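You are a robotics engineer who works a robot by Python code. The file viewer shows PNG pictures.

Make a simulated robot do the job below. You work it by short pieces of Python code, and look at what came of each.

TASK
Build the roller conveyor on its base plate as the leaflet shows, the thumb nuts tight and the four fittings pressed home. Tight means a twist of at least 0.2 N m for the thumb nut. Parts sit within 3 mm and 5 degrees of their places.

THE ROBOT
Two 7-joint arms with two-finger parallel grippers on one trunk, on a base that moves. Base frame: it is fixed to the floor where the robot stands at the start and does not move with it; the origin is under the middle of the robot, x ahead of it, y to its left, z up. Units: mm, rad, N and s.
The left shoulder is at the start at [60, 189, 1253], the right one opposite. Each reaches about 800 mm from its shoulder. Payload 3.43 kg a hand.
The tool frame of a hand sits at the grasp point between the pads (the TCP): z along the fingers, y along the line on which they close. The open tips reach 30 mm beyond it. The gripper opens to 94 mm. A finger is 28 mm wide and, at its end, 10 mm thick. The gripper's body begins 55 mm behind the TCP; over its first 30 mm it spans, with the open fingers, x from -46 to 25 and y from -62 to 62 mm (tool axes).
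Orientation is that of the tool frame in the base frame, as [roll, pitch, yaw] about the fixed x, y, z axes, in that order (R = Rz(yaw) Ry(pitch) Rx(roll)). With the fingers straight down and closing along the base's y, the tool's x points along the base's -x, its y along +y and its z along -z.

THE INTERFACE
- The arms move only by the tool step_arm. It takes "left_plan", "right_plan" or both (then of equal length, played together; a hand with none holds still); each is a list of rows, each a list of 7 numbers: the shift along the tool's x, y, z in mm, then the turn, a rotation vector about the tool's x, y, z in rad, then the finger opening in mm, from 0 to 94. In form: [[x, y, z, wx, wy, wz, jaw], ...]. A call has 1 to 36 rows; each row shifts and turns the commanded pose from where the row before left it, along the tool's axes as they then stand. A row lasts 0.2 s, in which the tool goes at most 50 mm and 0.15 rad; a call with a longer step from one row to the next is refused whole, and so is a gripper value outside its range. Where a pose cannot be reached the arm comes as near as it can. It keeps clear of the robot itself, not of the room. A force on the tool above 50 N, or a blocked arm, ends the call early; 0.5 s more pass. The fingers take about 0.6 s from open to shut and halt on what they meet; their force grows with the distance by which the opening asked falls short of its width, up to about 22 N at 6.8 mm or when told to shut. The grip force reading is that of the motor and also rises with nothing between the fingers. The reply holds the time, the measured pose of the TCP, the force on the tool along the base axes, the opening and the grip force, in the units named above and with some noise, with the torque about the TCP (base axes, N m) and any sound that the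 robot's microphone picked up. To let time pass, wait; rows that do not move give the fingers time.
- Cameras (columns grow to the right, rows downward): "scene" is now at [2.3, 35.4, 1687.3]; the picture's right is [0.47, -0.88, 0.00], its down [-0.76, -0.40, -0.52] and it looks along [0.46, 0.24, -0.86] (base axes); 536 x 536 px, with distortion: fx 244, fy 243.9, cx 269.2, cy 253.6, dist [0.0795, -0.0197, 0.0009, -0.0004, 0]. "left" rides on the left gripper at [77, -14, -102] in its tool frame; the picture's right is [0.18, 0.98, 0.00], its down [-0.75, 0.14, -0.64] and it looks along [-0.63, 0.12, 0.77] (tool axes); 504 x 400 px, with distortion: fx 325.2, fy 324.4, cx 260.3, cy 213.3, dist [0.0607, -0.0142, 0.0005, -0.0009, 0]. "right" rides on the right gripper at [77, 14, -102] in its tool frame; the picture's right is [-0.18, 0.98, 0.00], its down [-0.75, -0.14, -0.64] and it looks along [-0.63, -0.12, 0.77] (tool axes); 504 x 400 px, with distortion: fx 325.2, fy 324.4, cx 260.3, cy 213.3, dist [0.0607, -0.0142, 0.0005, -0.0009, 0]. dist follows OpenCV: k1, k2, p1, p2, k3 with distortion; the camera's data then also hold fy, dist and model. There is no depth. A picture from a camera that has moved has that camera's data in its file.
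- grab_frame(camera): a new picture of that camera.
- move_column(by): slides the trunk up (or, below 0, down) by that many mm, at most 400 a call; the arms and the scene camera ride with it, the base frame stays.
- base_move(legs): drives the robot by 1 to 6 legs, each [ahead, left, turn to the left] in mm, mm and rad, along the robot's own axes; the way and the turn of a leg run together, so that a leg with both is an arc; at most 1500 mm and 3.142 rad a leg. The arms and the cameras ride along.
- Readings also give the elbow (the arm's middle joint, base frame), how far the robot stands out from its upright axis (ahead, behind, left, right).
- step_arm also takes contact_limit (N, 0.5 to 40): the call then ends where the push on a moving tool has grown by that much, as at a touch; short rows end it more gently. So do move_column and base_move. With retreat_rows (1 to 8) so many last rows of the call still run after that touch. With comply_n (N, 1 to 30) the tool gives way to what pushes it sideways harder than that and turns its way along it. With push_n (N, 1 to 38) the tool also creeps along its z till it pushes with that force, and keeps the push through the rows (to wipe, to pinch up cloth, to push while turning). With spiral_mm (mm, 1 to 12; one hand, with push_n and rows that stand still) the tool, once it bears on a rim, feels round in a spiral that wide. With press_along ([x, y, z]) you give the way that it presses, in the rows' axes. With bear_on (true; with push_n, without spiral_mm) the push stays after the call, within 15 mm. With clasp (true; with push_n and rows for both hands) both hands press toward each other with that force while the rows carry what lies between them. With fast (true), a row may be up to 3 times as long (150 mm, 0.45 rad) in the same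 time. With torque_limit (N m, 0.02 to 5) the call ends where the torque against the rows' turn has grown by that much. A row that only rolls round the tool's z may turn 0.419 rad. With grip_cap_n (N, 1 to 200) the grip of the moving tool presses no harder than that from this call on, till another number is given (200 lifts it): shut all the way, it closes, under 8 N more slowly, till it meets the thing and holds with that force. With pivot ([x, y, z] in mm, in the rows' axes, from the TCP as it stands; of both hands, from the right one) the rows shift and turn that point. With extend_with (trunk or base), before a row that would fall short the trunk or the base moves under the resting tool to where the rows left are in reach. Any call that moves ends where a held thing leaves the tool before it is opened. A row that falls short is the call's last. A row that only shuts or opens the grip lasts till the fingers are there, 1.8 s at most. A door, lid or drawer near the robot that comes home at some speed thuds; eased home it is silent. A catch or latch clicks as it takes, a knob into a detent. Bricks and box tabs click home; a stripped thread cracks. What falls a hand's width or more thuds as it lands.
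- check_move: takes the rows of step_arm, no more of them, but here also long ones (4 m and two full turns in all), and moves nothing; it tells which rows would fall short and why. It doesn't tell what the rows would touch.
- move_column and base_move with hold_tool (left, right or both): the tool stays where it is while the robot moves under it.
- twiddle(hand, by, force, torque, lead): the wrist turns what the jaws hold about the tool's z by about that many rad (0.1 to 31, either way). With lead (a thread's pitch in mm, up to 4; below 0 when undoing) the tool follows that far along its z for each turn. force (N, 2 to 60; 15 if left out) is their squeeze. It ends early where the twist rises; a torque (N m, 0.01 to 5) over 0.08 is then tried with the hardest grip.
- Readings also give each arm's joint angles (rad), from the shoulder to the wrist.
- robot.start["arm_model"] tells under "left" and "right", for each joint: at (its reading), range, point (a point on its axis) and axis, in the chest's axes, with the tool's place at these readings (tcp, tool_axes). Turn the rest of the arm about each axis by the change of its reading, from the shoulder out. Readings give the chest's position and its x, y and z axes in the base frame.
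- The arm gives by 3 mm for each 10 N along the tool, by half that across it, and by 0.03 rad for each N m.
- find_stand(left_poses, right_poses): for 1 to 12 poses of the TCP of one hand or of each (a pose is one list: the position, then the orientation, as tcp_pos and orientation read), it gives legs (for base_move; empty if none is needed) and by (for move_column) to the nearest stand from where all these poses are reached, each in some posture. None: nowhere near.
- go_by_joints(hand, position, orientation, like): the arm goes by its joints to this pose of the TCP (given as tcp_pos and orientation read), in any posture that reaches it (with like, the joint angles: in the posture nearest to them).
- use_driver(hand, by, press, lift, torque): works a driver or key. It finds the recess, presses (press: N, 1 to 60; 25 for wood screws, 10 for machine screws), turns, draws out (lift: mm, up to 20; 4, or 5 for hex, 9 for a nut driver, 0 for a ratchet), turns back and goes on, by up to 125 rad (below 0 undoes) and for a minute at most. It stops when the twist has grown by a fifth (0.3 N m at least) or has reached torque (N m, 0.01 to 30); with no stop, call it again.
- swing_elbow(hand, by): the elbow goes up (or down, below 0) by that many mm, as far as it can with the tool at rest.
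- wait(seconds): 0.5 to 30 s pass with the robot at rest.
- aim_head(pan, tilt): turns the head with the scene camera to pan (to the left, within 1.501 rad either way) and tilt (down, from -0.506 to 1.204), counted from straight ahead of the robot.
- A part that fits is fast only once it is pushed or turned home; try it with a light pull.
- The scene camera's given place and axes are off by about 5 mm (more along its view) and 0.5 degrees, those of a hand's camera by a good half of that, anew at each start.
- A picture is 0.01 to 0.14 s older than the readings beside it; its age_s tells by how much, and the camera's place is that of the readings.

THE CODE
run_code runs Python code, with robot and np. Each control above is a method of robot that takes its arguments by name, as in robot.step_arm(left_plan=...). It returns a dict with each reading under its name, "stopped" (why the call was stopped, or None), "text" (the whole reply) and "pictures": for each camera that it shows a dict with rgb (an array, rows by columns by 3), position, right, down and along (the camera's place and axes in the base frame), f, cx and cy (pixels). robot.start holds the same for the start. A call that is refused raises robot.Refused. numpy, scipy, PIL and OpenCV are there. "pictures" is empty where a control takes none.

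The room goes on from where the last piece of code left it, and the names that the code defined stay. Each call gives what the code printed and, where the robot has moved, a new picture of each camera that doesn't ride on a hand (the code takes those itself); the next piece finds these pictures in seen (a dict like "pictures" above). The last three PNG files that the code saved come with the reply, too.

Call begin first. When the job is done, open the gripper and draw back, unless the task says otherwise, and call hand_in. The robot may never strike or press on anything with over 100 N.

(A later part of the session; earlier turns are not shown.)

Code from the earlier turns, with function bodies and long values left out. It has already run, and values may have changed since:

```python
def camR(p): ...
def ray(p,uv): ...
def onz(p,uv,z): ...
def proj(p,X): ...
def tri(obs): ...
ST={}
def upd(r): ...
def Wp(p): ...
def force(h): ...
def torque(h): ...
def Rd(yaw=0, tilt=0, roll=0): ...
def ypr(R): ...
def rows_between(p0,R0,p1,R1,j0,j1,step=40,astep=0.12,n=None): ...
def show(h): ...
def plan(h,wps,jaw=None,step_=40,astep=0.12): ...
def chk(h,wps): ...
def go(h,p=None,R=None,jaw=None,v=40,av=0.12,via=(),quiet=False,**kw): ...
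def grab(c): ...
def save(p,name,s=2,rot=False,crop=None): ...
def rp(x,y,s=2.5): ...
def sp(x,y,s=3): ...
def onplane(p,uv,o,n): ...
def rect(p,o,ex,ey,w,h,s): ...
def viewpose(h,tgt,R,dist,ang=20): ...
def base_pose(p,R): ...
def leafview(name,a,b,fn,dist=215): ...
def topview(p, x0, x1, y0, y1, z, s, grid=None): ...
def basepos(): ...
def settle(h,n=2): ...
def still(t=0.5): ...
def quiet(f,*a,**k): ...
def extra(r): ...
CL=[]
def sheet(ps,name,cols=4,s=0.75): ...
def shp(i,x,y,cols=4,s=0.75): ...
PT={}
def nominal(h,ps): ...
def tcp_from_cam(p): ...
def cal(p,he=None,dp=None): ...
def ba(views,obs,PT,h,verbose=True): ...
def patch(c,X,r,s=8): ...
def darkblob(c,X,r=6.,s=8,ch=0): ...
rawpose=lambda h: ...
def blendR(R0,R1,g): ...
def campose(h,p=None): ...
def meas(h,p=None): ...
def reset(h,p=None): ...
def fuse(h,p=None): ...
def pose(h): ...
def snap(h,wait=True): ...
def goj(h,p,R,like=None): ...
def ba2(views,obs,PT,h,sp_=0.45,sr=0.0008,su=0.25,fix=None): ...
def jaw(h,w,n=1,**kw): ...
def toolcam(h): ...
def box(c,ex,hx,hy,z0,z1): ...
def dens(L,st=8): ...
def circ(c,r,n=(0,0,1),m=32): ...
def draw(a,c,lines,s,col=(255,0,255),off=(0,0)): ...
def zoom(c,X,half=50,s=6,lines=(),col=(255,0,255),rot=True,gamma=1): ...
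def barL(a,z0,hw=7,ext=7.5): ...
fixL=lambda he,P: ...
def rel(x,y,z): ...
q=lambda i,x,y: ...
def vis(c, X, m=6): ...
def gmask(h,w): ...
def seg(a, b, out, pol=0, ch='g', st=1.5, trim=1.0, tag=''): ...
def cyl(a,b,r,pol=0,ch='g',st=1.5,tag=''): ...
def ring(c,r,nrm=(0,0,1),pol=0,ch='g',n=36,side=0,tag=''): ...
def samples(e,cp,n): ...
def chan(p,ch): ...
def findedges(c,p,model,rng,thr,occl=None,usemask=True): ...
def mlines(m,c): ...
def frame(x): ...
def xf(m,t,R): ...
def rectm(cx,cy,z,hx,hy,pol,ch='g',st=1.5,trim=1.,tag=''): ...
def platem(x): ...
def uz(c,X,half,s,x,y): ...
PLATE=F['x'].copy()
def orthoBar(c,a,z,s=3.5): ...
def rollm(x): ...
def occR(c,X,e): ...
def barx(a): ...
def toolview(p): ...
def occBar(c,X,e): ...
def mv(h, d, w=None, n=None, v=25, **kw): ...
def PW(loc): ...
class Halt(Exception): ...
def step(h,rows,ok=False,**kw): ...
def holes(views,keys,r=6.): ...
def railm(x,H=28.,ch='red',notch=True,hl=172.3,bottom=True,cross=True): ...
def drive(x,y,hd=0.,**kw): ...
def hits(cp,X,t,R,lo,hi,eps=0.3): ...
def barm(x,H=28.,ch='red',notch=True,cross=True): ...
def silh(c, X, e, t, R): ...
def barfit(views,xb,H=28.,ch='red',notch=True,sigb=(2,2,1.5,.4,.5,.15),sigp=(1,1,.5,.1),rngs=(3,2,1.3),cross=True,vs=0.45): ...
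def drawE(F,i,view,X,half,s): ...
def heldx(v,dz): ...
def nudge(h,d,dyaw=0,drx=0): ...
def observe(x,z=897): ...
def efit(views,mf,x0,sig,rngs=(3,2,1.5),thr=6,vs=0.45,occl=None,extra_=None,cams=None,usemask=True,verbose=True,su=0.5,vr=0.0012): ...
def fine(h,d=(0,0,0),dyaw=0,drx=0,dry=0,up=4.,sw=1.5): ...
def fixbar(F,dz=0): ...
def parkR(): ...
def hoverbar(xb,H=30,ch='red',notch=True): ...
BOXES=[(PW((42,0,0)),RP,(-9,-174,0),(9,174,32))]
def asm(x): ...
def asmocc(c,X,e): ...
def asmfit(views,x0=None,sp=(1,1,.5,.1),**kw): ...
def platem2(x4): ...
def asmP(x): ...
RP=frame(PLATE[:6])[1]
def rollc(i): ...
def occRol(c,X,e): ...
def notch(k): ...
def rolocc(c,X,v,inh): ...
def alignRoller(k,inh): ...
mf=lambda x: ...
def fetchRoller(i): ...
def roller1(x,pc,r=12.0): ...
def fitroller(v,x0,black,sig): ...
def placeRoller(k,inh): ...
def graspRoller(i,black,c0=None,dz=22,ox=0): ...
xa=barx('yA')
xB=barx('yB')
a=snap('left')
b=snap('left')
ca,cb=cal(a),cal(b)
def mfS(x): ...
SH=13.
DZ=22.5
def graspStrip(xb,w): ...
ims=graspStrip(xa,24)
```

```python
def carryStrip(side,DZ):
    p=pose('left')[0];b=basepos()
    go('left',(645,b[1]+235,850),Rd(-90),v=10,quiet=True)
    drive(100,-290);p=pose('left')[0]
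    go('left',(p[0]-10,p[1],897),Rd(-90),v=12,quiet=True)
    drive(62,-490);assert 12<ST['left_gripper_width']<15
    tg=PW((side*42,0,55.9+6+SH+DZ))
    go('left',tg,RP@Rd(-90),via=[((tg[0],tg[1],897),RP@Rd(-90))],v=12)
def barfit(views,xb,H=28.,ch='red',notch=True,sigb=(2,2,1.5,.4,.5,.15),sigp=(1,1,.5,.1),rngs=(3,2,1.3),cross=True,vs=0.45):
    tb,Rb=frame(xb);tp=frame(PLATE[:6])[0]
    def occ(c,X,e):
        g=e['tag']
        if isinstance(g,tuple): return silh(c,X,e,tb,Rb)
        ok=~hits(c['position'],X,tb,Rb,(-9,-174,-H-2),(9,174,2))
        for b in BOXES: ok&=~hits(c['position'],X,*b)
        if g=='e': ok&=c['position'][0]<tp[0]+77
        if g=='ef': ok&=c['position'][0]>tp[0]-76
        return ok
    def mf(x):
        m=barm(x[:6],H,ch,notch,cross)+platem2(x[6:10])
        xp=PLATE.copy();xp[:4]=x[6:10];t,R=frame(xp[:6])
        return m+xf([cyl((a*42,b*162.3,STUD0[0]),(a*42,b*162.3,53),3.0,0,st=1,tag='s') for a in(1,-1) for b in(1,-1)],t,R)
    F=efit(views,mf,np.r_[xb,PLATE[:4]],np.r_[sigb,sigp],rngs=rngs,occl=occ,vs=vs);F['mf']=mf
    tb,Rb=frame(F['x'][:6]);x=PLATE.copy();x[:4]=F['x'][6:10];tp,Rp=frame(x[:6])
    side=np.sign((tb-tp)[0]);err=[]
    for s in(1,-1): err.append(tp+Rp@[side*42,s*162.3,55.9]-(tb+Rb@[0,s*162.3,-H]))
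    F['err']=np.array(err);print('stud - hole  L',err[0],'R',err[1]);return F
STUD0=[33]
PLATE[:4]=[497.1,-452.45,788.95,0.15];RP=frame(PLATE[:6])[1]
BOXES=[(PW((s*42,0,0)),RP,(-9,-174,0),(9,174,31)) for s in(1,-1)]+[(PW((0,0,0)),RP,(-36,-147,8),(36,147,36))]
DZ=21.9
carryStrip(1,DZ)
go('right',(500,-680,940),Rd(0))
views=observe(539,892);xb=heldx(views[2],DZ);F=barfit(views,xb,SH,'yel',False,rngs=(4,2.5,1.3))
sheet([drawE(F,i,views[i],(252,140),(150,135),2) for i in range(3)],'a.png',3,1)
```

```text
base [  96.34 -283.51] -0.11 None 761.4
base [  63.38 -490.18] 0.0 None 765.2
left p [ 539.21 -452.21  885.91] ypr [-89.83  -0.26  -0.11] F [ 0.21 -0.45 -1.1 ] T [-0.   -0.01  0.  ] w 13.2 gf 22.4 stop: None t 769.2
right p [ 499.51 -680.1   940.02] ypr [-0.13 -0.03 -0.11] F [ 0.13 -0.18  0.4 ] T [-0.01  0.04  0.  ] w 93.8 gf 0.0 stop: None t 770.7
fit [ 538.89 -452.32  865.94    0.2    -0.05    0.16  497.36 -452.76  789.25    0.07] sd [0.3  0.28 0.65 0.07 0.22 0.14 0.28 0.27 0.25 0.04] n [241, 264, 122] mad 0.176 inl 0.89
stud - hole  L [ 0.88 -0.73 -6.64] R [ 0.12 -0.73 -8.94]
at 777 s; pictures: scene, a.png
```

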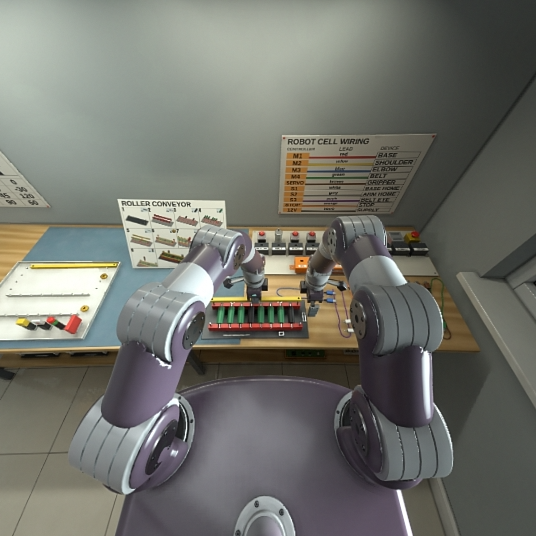

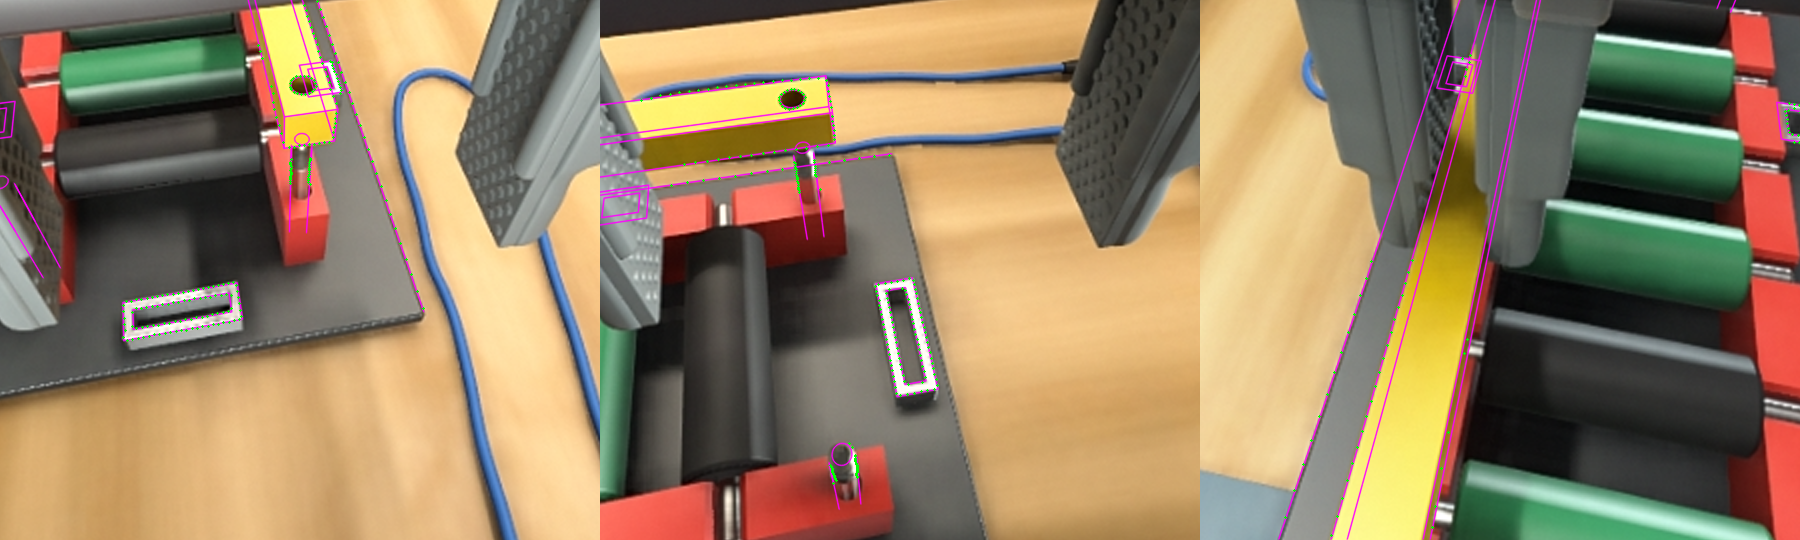

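```python
SB=(2,2,.4,.4,1.5,.1)
def stripfit(views,xb):
    x=xb.copy();x[2]=heldx(views[-1],DZ)[2];return barfit(views,x,SH,'yel',False,sigb=SB)
F=stripfit(views,F['x'][:6])
for it in range(4):
    xb=fixbar(F,0);views=observe(539,892);F=stripfit(views,xb)
    if np.hypot(*F['err'][:,:2].T).max()<0.55: break
show('left')
sheet([drawE(F,i,views[i],F['x'][:3]+[0,-162,-18],(50,50),6) for i in range(2)],'a.png',2,1)
```

```text
fit [ 539.21 -452.29  864.27    0.09   -0.62    0.15  497.35 -452.76  789.2     0.07] sd [0.28 0.28 0.37 0.07 0.16 0.1  0.28 0.27 0.25 0.04] n [243, 267, 123] mad 0.185 inl 0.88
stud - hole  L [ 0.25 -0.62 -3.39] R [ 0.1  -0.64 -8.95]
nudge [ 0.17 -0.63  0.  ] -0.027
fit [ 539.86 -452.78  863.62    0.25   -0.44    0.13  497.52 -452.36  789.23    0.03] sd [0.29 0.28 0.38 0.07 0.16 0.1  0.28 0.27 0.25 0.04] n [242, 270, 118] mad 0.19 inl 0.89
stud - hole  L [ 0.31  0.19 -3.22] R [-0.94  0.18 -7.76]
nudge [-0.31  0.19  0.  ] -0.22
fit [ 539.31 -453.16  863.67   -0.22   -0.54    0.12  497.4  -452.52  789.31    0.09] sd [0.28 0.28 0.37 0.07 0.16 0.1  0.28 0.27 0.25 0.05] n [243, 266, 123] mad 0.201 inl 0.88
stud - hole  L [-0.75  0.47 -2.91] R [ 0.99  0.46 -7.99]
nudge [0.12 0.47 0.  ] 0.308
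fit [ 539.07 -452.19  863.72   -0.06   -0.61    0.11  497.15 -452.48  789.35    0.07] sd [0.29 0.28 0.38 0.07 0.16 0.1  0.28 0.27 0.25 0.04] n [241, 273, 126] mad 0.195 inl 0.89
stud - hole  L [-0.27 -0.45 -2.7 ] R [ 0.47 -0.46 -8.22]
nudge [ 0.1  -0.45  0.  ] 0.13
fit [ 539.33 -452.38  863.56    0.23   -0.52    0.1   497.41 -452.39  789.47    0.05] sd [0.28 0.28 0.38 0.07 0.16 0.1  0.28 0.27 0.25 0.04] n [246, 272, 127] mad 0.205 inl 0.9
stud - hole  L [ 0.62 -0.2  -2.69] R [-0.44 -0.21 -7.68]
left p [ 539.28 -452.56  885.33] ypr [-89.62  -0.29  -0.2 ] F [-0.22  0.   -1.1 ] T [-0.01  0.02  0.03] w 13.2 gf 22.2 stop: None t 805.1
at 805 s; pictures: scene, a.png
```

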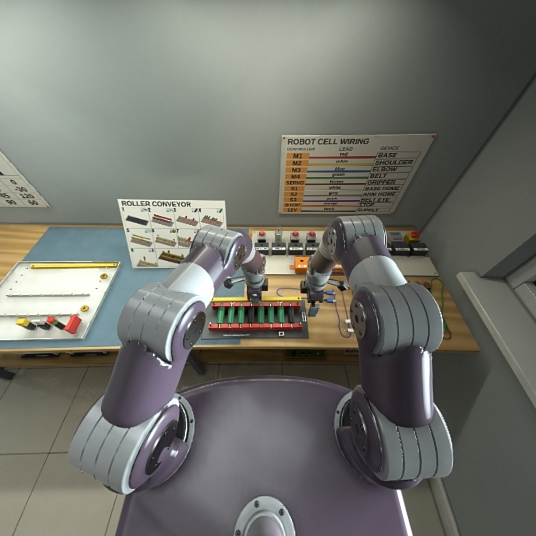

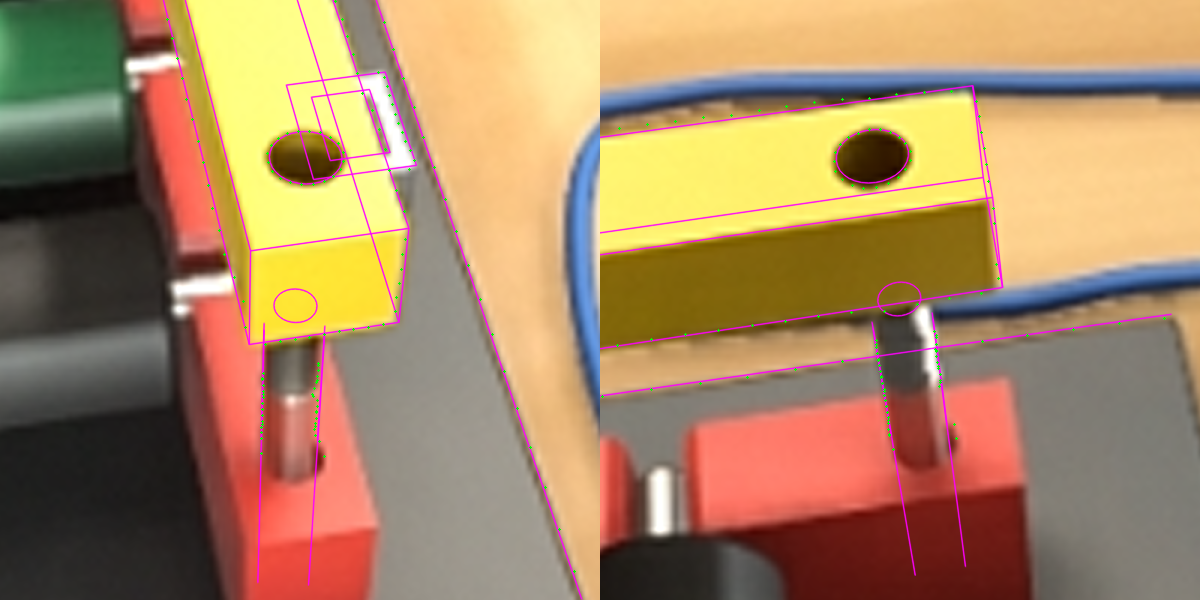

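```python
r=mv('left',[0.1,-0.2,-14],v=1.2,contact_limit=3.5);still();show('left');print(ST['left_mean force'])
vv=[snap('right'),snap('left')];xb=F['x'][:6].copy();xb[2]=heldx(vv[1],DZ)[2]
F=barfit(vv,xb,SH,'yel',False,sigb=(1,.4,.4,.4,1.,.1),rngs=(4,2.5,1.3));sheet([drawE(F,i,None,(252,140),(150,135),2) for i in range(2)],'a.png',2,1.3)
```

```text
left p [ 539.44 -452.83  871.43] ypr [-89.69  -0.28  -0.19] F [ 0.9   0.43 -1.5 ] T [-0.01 -0.   -0.08] w 13.2 gf 22.2 stop: None t 808.3
[0.13, 0.13, -0.7]
fit [ 539.95 -452.55  849.6     0.17   -0.39    0.09  497.59 -452.57  789.38    0.05] sd [0.31 0.35 0.38 0.08 0.24 0.1  0.31 0.31 0.28 0.05] n [239, 119] mad 0.185 inl 0.85
stud - hole  L [-0.01 -0.24 10.8 ] R [-0.66 -0.24  6.56]
at 809 s; pictures: scene, a.png
```

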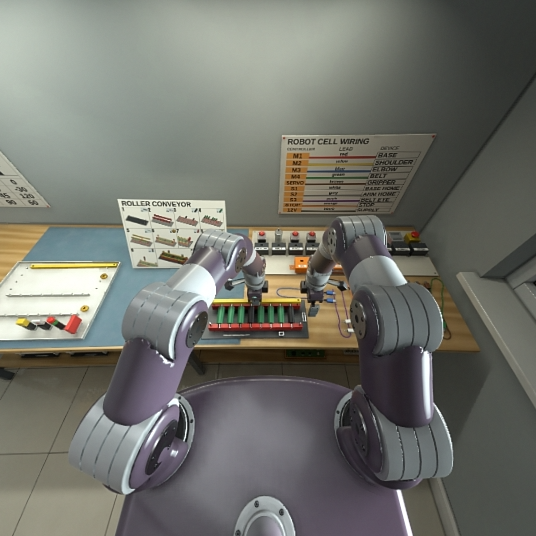

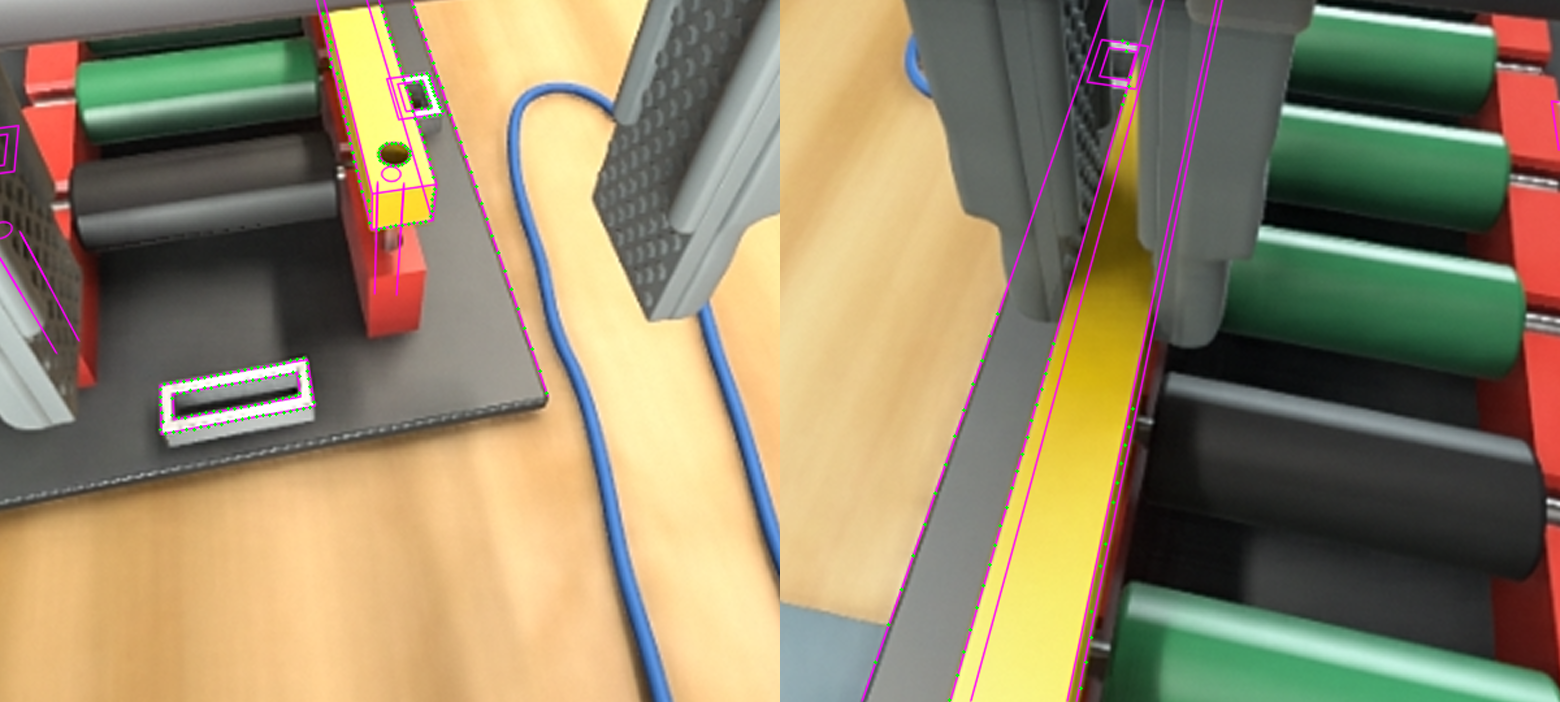

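```python
r=mv('left',[0,0,-20],v=1.5,contact_limit=4.5);still();show('left');print(ST['left_mean force'])
vv=[snap('right'),snap('left')];xb=F['x'][:6].copy();xb[2]=heldx(vv[1],DZ)[2]
F=barfit(vv,xb,SH,'yel',False,sigb=(1,.4,.4,.4,1.,.1),rngs=(4,2.5,1.3));sheet([zoom(cal(v),(252,140),(150,135),2) for v in vv],'a.png',2,1.3)
```

```text
>> stopped in row 14 (left hand): the force on the tool changed by as much as was asked; the commanded pose now lies on the row's line, as far along as the tool got
left p [ 538.76 -452.91  854.65] ypr [-89.59  -0.31  -0.26] F [0.2 0.8 0.3] T [-0.02  0.01 -0.01] w 13.2 gf 21.7 stop: None t 813.4
[-0.44, 0.93, 0.2]
fit [ 539.52 -452.46  832.39    0.35    0.11    0.05  497.3  -452.81  789.72    0.05] sd [0.31 0.36 0.39 0.08 0.29 0.1  0.31 0.31 0.28 0.05] n [296, 119] mad 0.205 inl 0.8
stud - hole  L [ 0.64 -0.68 26.93] R [-1.05 -0.68 25.53]
at 814 s; pictures: scene, a.png
```

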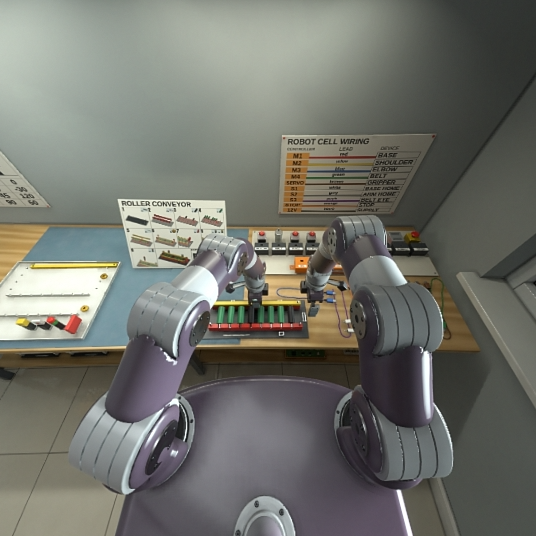

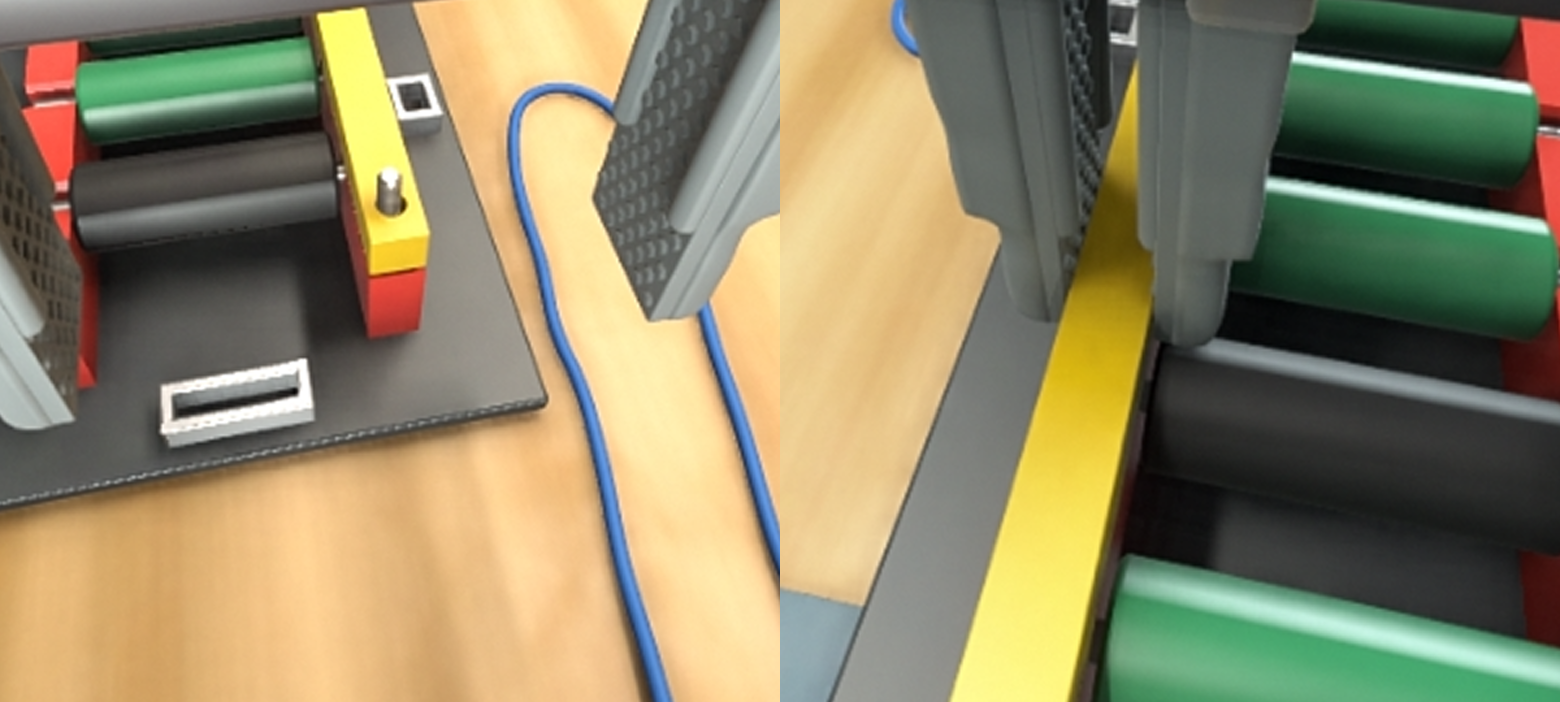

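```python
jaw('left',22);mv('left',[0,0,20],v=5);mv('left',[0,0,40],v=20)
parkR()
go('left',(500,-320,915),Rd(0),jaw=94);a=snap('left');save(a,'a.png',2,True)
go('left',rel(450,200,930),Rd(-90),jaw=17.4,quiet=True)
drive(120,150);drive(170,150)
xB=barx('yB')
go('left',(xB[0],xB[1],880),Rd(-90+xB[3]),jaw=17.4)
go('left',(xB[0],xB[1],xB[2]+35),Rd(-90+xB[3]),v=15)
v,F,d=hoverbar(xB,SH,'yel',False);save(drawE(F,0,v,(252,140),(150,135),3),'b.png',1)
```

```text
right p [ 392.57 -820.14  999.91] ypr [-0.09  0.27 -0.13] F [-0.   -0.22  0.7 ] T [-0.   -0.01  0.02] w 93.8 gf 0.0 stop: None t 821.5
left p [ 500.36 -320.1   913.94] ypr [-0.07  0.08 -0.21] F [-1.39 -0.06  1.  ] T [0.   0.01 0.01] w 94.1 gf 0.1 stop: None t 824.9
base [118.45 140.25] 0.06 None 832.8
base [169.93 154.72] 0.06 None 834.8
left p [748.22 336.79 880.09] ypr [-89.25  -0.03  -0.15] F [-0.26  0.36 -0.1 ] T [-0.02 -0.01  0.02] w 17.2 gf 0.0 stop: None t 836.1
left p [749.31 335.99 832.47] ypr [-89.23  -0.03  -0.07] F [-0.57  0.64 -0.5 ] T [ 0.01  0.03 -0.01] w 17.2 gf 0.0 stop: None t 837.2
fit [748.91 335.99 797.09   0.64  -0.    -0.  ] sd [0.07 0.7  0.3  0.05 0.01 0.01] n [68] mad 0.113 inl 0.74
bar in tool [-0.03 -0.35 35.54] dyaw -0.14327534382972829 w 17.2
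at 838 s; pictures: scene, a.png, b.png
```

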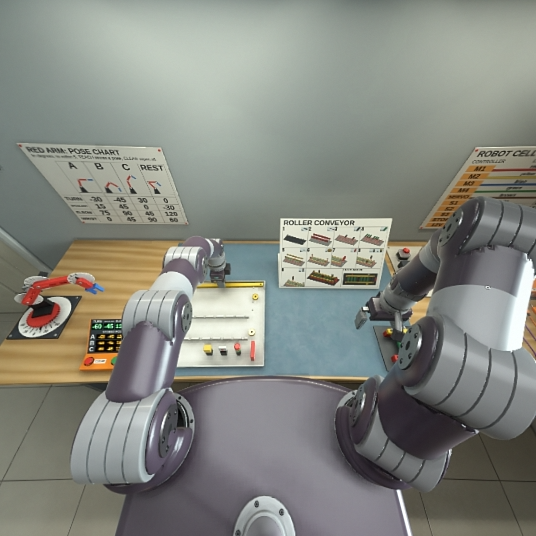

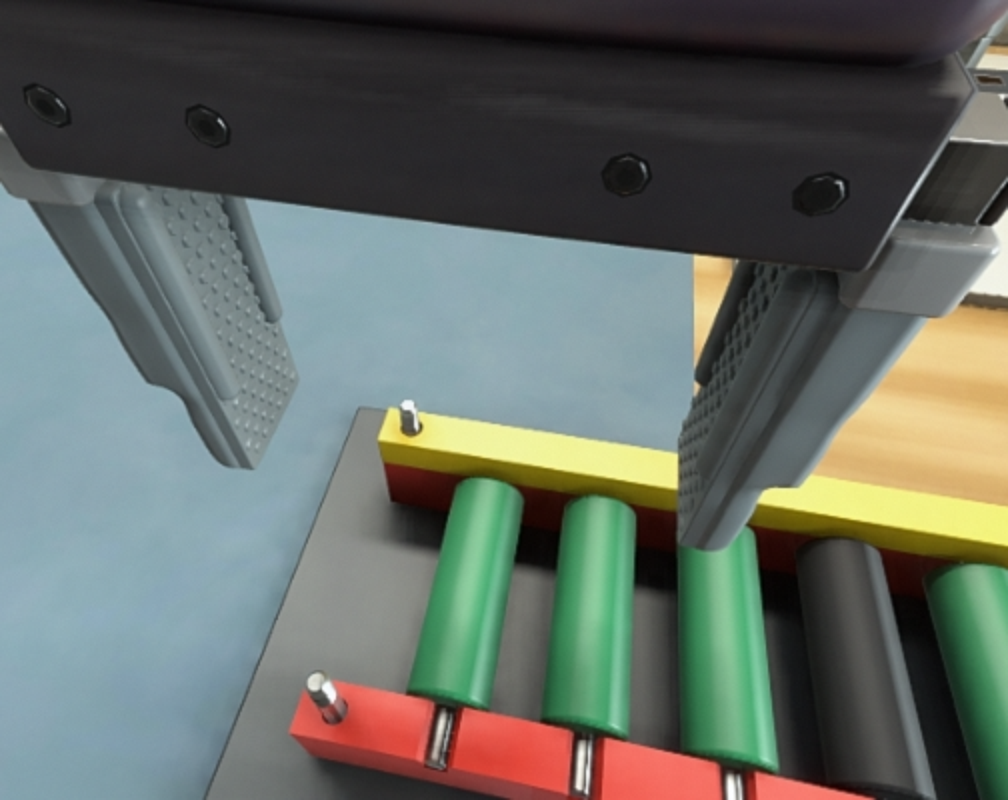

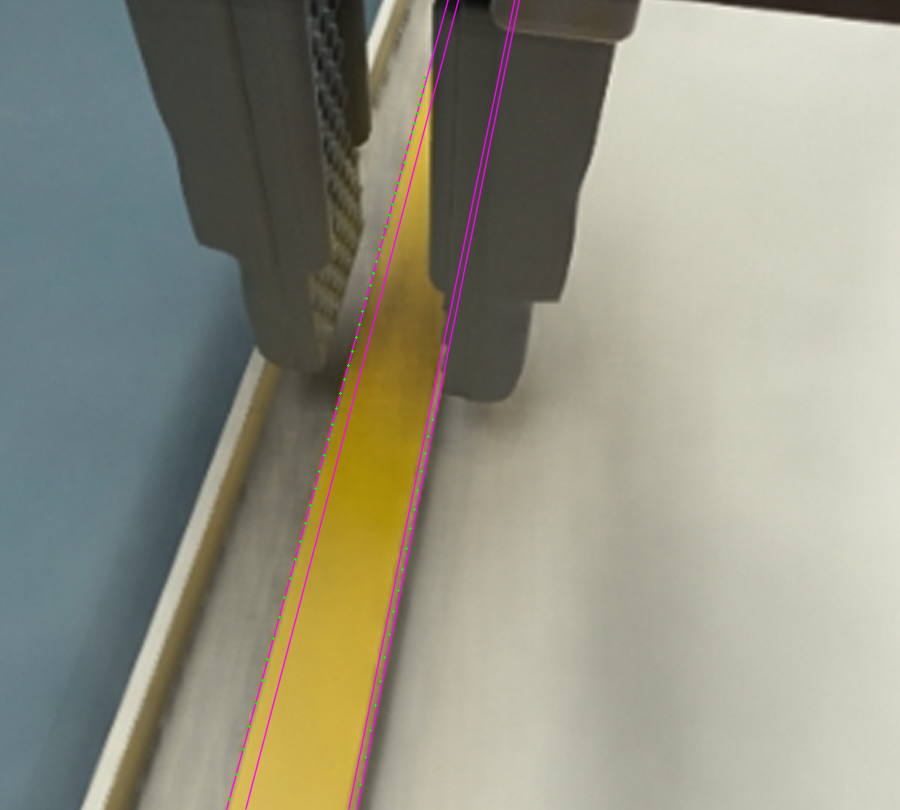

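```python
mv('left',[d[0],0.3,-2]);r=mv('left',[0,0,d[2]+2+22.2],v=2,contact_limit=3);show('left')
assert not r['stopped']
jaw('left',0);still();show('left');assert 12<ST['left_gripper_width']<15;g0=snap('left');DZ=g0['tcpc'][0][2]-797.25;print(DZ)
mv('left',[0,0.3,6],v=3);still(1);show('left');print(ST['left_mean force'])
mv('left',[0,0,24],v=8);g1=snap('left');show('left')
sheet([zoom(g0,(252,140),(100,135),2),zoom(g1,(252,140),(100,135),2)],'a.png',2,1)
```

```text
left p [749.11 336.32 819.51] ypr [-89.22  -0.08  -0.09] F [-0.41 -0.13  0.  ] T [0. 0. 0.] w 17.2 gf 0.0 stop: None t 839.9
left p [749.11 336.32 819.51] ypr [-89.22  -0.08  -0.09] F [-0.   -0.22  0.  ] T [ 0.04 -0.01  0.02] w 13.3 gf 21.9 stop: None t 841.0
22.19181321509484
left p [749.06 336.6  825.48] ypr [-89.22  -0.08   0.09] F [ 0.41  0.35 -0.5 ] T [ 0.03 -0.04 -0.02] w 13.3 gf 21.6 stop: None t 843.6
[-0.19, -0.1, -0.86]
left p [748.97 336.64 849.29] ypr [-89.22  -0.06   0.19] F [ 0.27  0.31 -0.5 ] T [ 0.04  0.   -0.03] w 13.3 gf 22.6 stop: None t 845.1
at 845 s; pictures: scene, a.png
```

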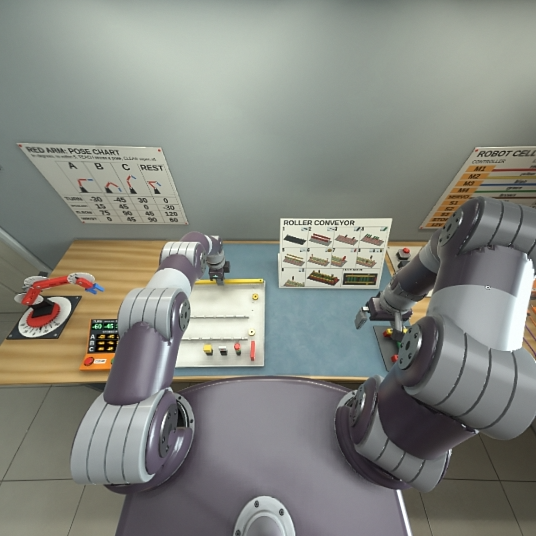

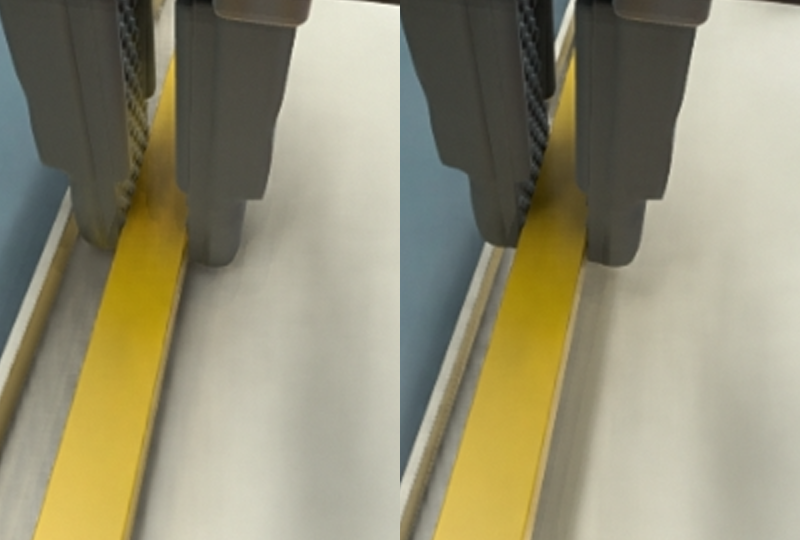

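```python
BOXES[0]=(PW((42,0,0)),RP,(-9,-174,0),(9,174,44.5))
carryStrip(-1,DZ)
go('right',(420,-680,940),Rd(0))
views=observe(455,892);xb=heldx(views[2],DZ);F=barfit(views,xb,SH,'yel',False,rngs=(5,3,2,1.3),sigb=SB)
sheet([drawE(F,i,views[i],(252,140),(150,135),2) for i in range(3)],'a.png',3,1)
```

```text
base [ 103.43 -292.56] 0.06 None 851.3
base [  60.86 -488.74] 0.46 None 855.0
left p [ 455.04 -452.8   886.22] ypr [-90.02  -0.25  -0.04] F [-0.5 -0.3 -0.1] T [-0.03  0.01 -0.01] w 13.3 gf 22.7 stop: None t 859.2
right p [ 419.78 -679.77  940.28] ypr [ 0.   -0.09 -0.11] F [ 0.13 -0.18 -0.6 ] T [ 0.02 -0.01  0.01] w 93.8 gf 0.1 stop: None t 860.5
fit [ 455.85 -451.58  864.21   -0.21   -0.38    0.02  497.21 -451.99  788.89    0.11] sd [0.29 0.32 0.34 0.07 0.13 0.1  0.28 0.31 0.26 0.05] n [261, 229, 53] mad 0.158 inl 0.86
stud - hole  L [-1.54 -0.76 -4.32] R [ 0.27 -0.76 -8.52]
at 867 s; pictures: scene, a.png
```

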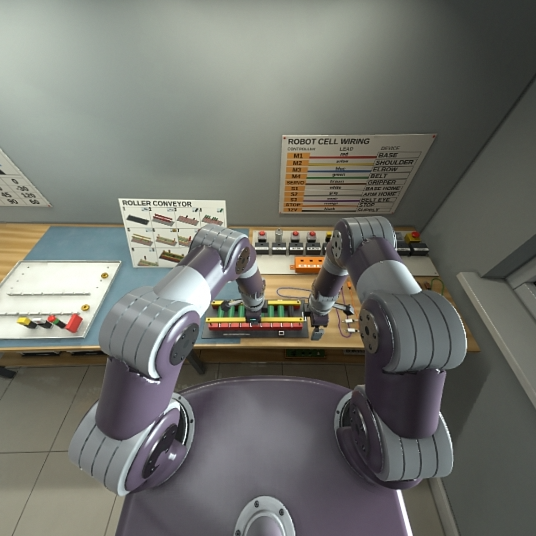

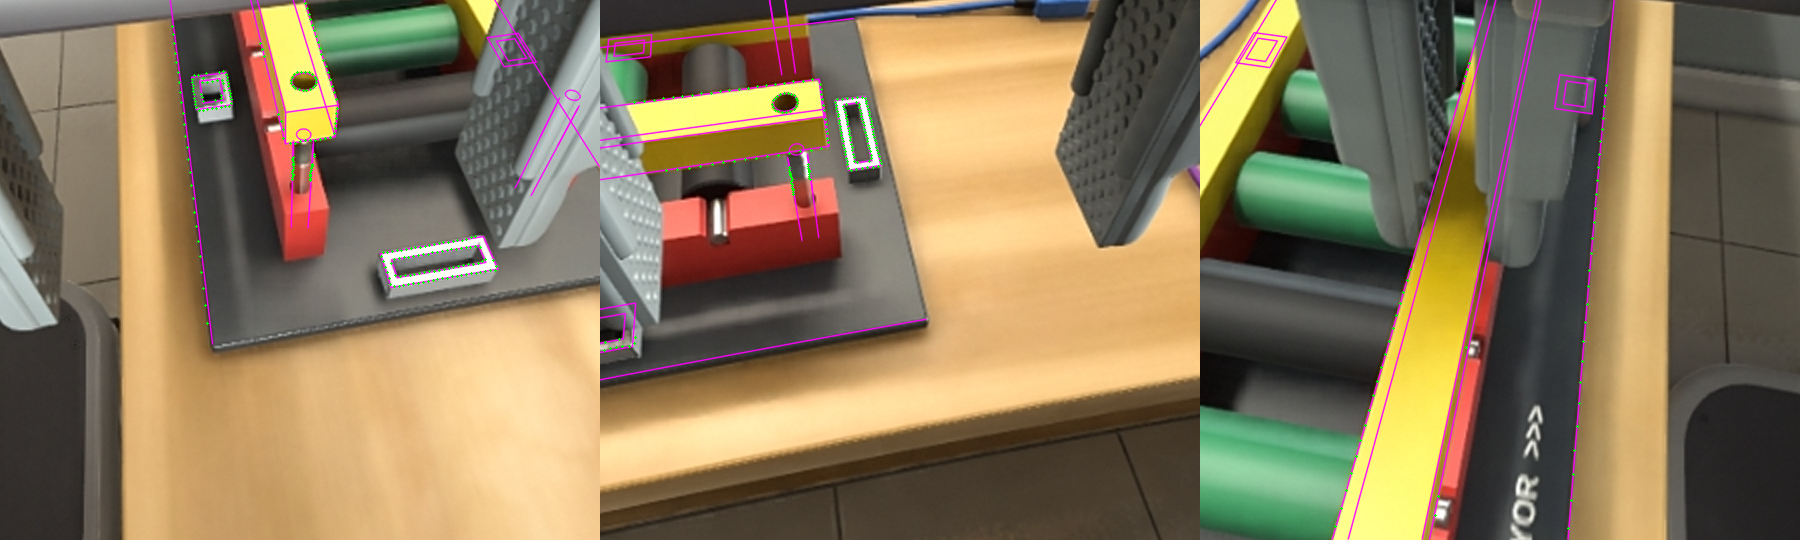

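```python
for it in range(5):
    if it: F['err']=F['err']*0.75
    xb=fixbar(F,0);views=observe(455,892);F=stripfit(views,xb)
    if np.hypot(*F['err'][:,:2].T).max()<0.65: break
show('left')
```

```text
nudge [-0.64 -0.76  0.  ] 0.32
   (pose re-synced)
fit [ 455.16 -452.51  863.8     0.25   -0.65    0.02  497.35 -452.25  789.23    0.09] sd [0.29 0.31 0.34 0.07 0.14 0.1  0.28 0.31 0.26 0.05] n [271, 238, 55] mad 0.167 inl 0.86
stud - hole  L [ 0.64 -0.   -2.82] R [-0.27 -0.02 -8.54]
left p [ 454.93 -452.47  885.67] ypr [-89.53  -0.13   0.44] F [-0.6 -0.7 -0.1] T [ 0.02 -0.01  0.01] w 13.3 gf 22.1 stop: None t 873.9
at 874 s; pictures: scene
```

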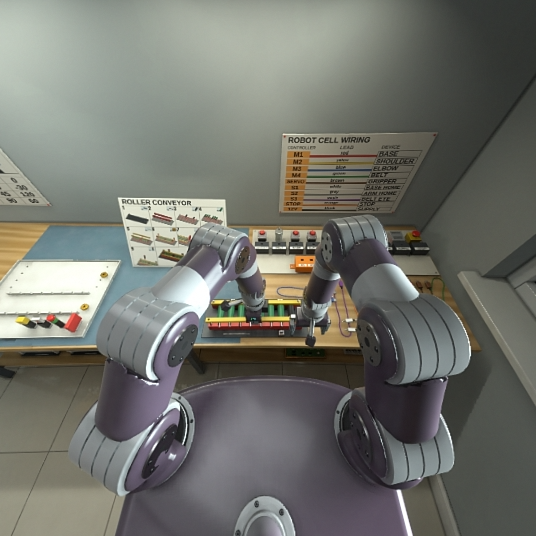

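```python
r=mv('left',[0.2,0,-14],v=1.2,contact_limit=3.5);still();show('left');print(ST['left_mean force'])
vv=[snap('right'),snap('left')];xb=F['x'][:6].copy();xb[2]=heldx(vv[1],DZ)[2]
F=barfit(vv,xb,SH,'yel',False,sigb=(.4,.4,.4,.15,1.,.1),rngs=(4,2.5,1.3));sheet([drawE(F,i,None,(252,140),(150,135),2) for i in range(2)],'a.png',2,1.3)
```

```text
left p [ 454.54 -452.54  871.91] ypr [-89.7   -0.14   0.41] F [ 1.15 -0.83  0.2 ] T [-0.04 -0.01 -0.11] w 13.3 gf 22.2 stop: None t 877.1
[0.55, 0.43, -1.0]
fit [ 454.98 -452.56  850.23    0.02   -0.41    0.02  496.99 -452.3   789.55    0.14] sd [0.26 0.29 0.34 0.1  0.18 0.1  0.27 0.31 0.29 0.06] n [212, 52] mad 0.192 inl 0.9
stud - hole  L [-0.34 -0.1  10.39] R [ 0.36 -0.11  6.03]
at 878 s; pictures: scene, a.png
```

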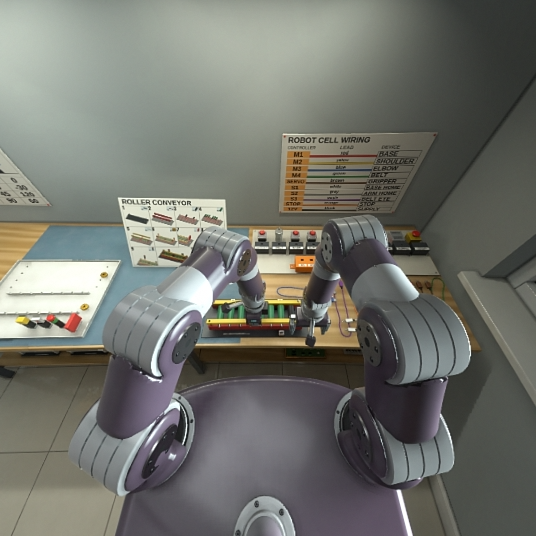

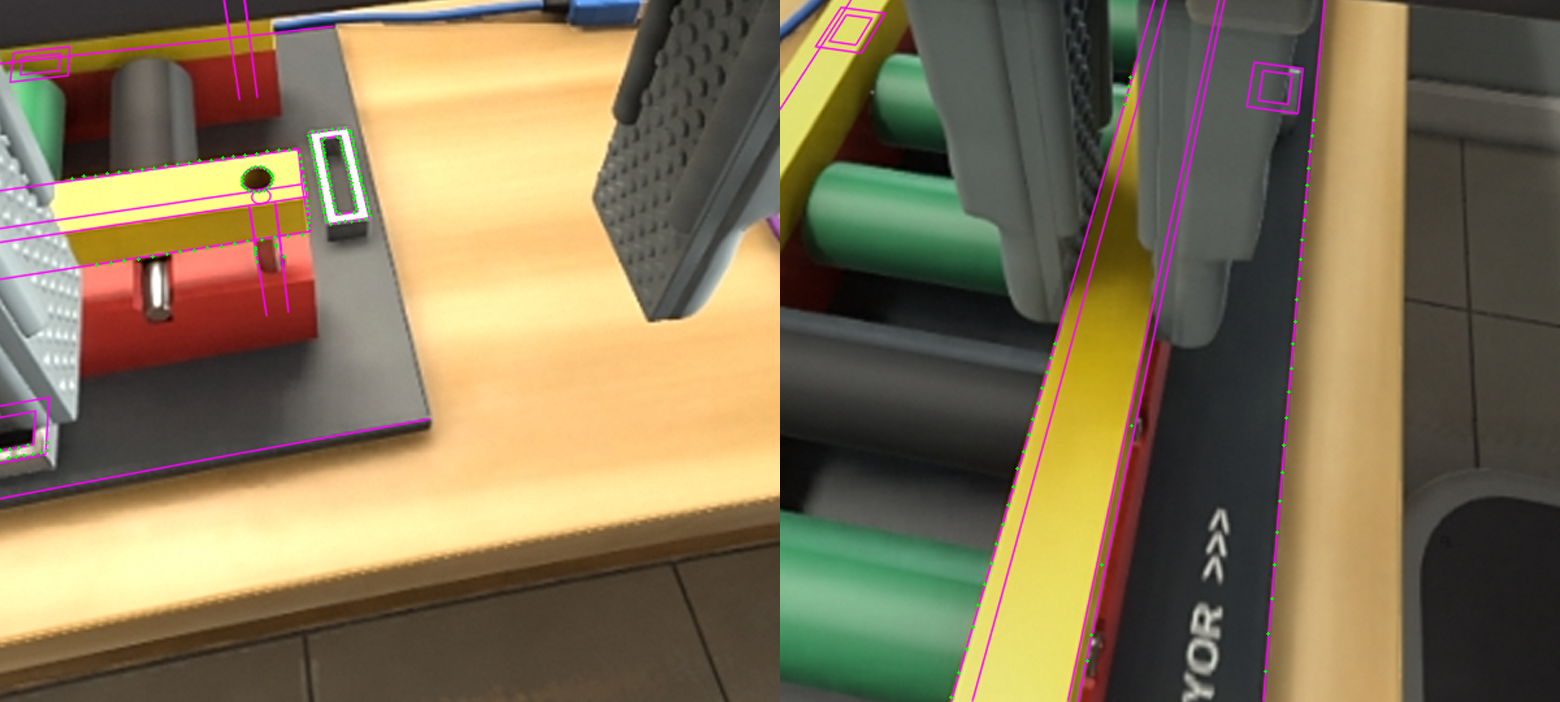

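```python
r=mv('left',[0,0,-21],v=1.5,contact_limit=4.5);still();show('left');print(ST['left_mean force'])
vv=[snap('right'),snap('left')];xb=F['x'][:6].copy();xb[2]=heldx(vv[1],DZ)[2]
F=barfit(vv,xb,SH,'yel',False,sigb=(.4,.4,.4,.15,1.,.1),rngs=(4,2.5,1.3));sheet([zoom(cal(v),(252,140),(150,135),2) for v in vv],'a.png',2,1.3)
```

```text
>> stopped in row 14 (left hand): the force on the tool changed by as much as was asked; the commanded pose now lies on the row's line, as far along as the tool got
left p [ 454.63 -452.31  853.65] ypr [-89.72  -0.23   0.43] F [ 1.06 -0.56  0.3 ] T [ 0.06 -0.04 -0.07] w 13.3 gf 22.2 stop: None t 882.2
[0.39, -0.34, 0.52]
fit [ 455.05 -452.43  831.67   -0.1    -0.19    0.02  496.97 -452.4   789.31    0.09] sd [0.26 0.29 0.35 0.1  0.2  0.1  0.27 0.3  0.28 0.06] n [237, 55] mad 0.148 inl 0.92
stud - hole  L [-0.59 -0.34 28.08] R [ 0.44 -0.33 24.99]
at 883 s; pictures: scene, a.png
```

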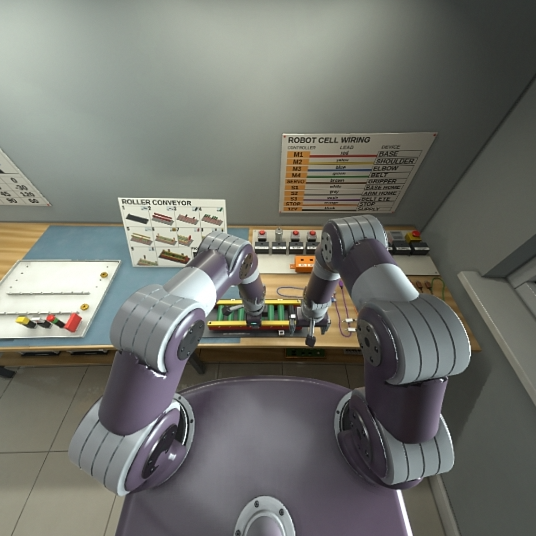

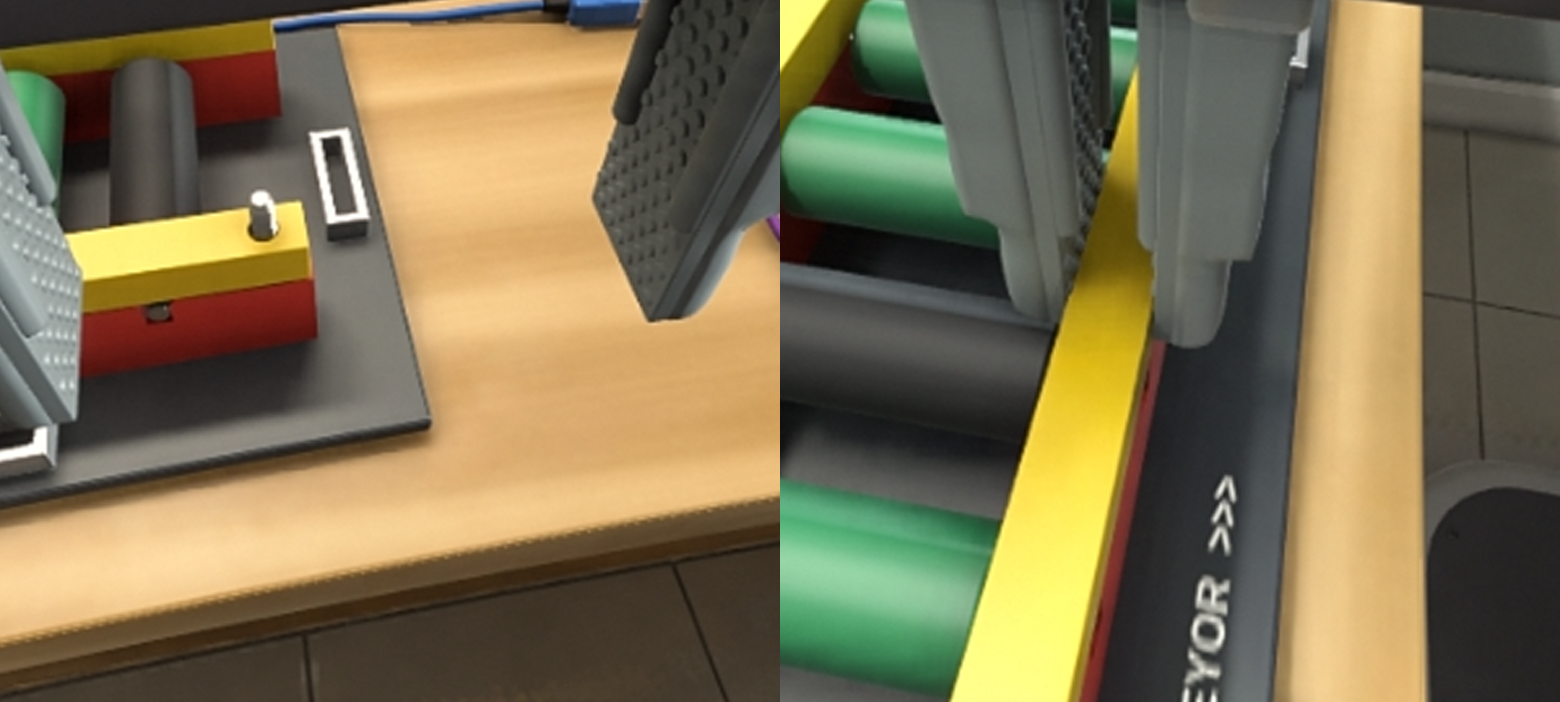

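```python
jaw('left',22);mv('left',[0,0,20],v=5);mv('left',[0,0,40],v=20)
parkR()
go('left',(450,-320,925),Rd(0),jaw=94);a=snap('left');save(a,'a.png',2,True)
go('left',rel(450,200,930),Rd(0),quiet=True)
drive(110,230)
NV={}
for k,X in dict(n1=(458.3,505.4),n2=(588.3,559.8)).items():
    go('left',(X[0],X[1]-10,905),Rd(0),via=[((X[0],X[1]-10,930),Rd(0))],quiet=True);NV[k]=[snap('left')]
go('left',(588,540,900),Rd(90),quiet=True);NV['n2'].append(snap('left'))
go('left',(470,490,905),Rd(90),quiet=True);NV['n1'].append(snap('left'))
sheet([zoom(cal(v),np.r_[PT[k][:2],792],(45,40),7) for k in NV for v in NV[k]],'b.png',2,1)
```

```text
right p [ 391.16 -819.26  999.17] ypr [-0.03  0.05  0.06] F [-0.18 -0.13 -0.7 ] T [-0.01 -0.   -0.01] w 93.8 gf 0.0 stop: None t 887.8
   (pose re-synced)
left p [ 449.4  -319.77  925.62] ypr [ 0.31 -0.39 -0.15] F [-0.09 -0.18 -0.8 ] T [0.01 0.03 0.01] w 93.7 gf 0.1 stop: None t 891.0
base [120.95 234.45] -0.29 None 897.1
at 907 s; pictures: scene, a.png, b.png
```

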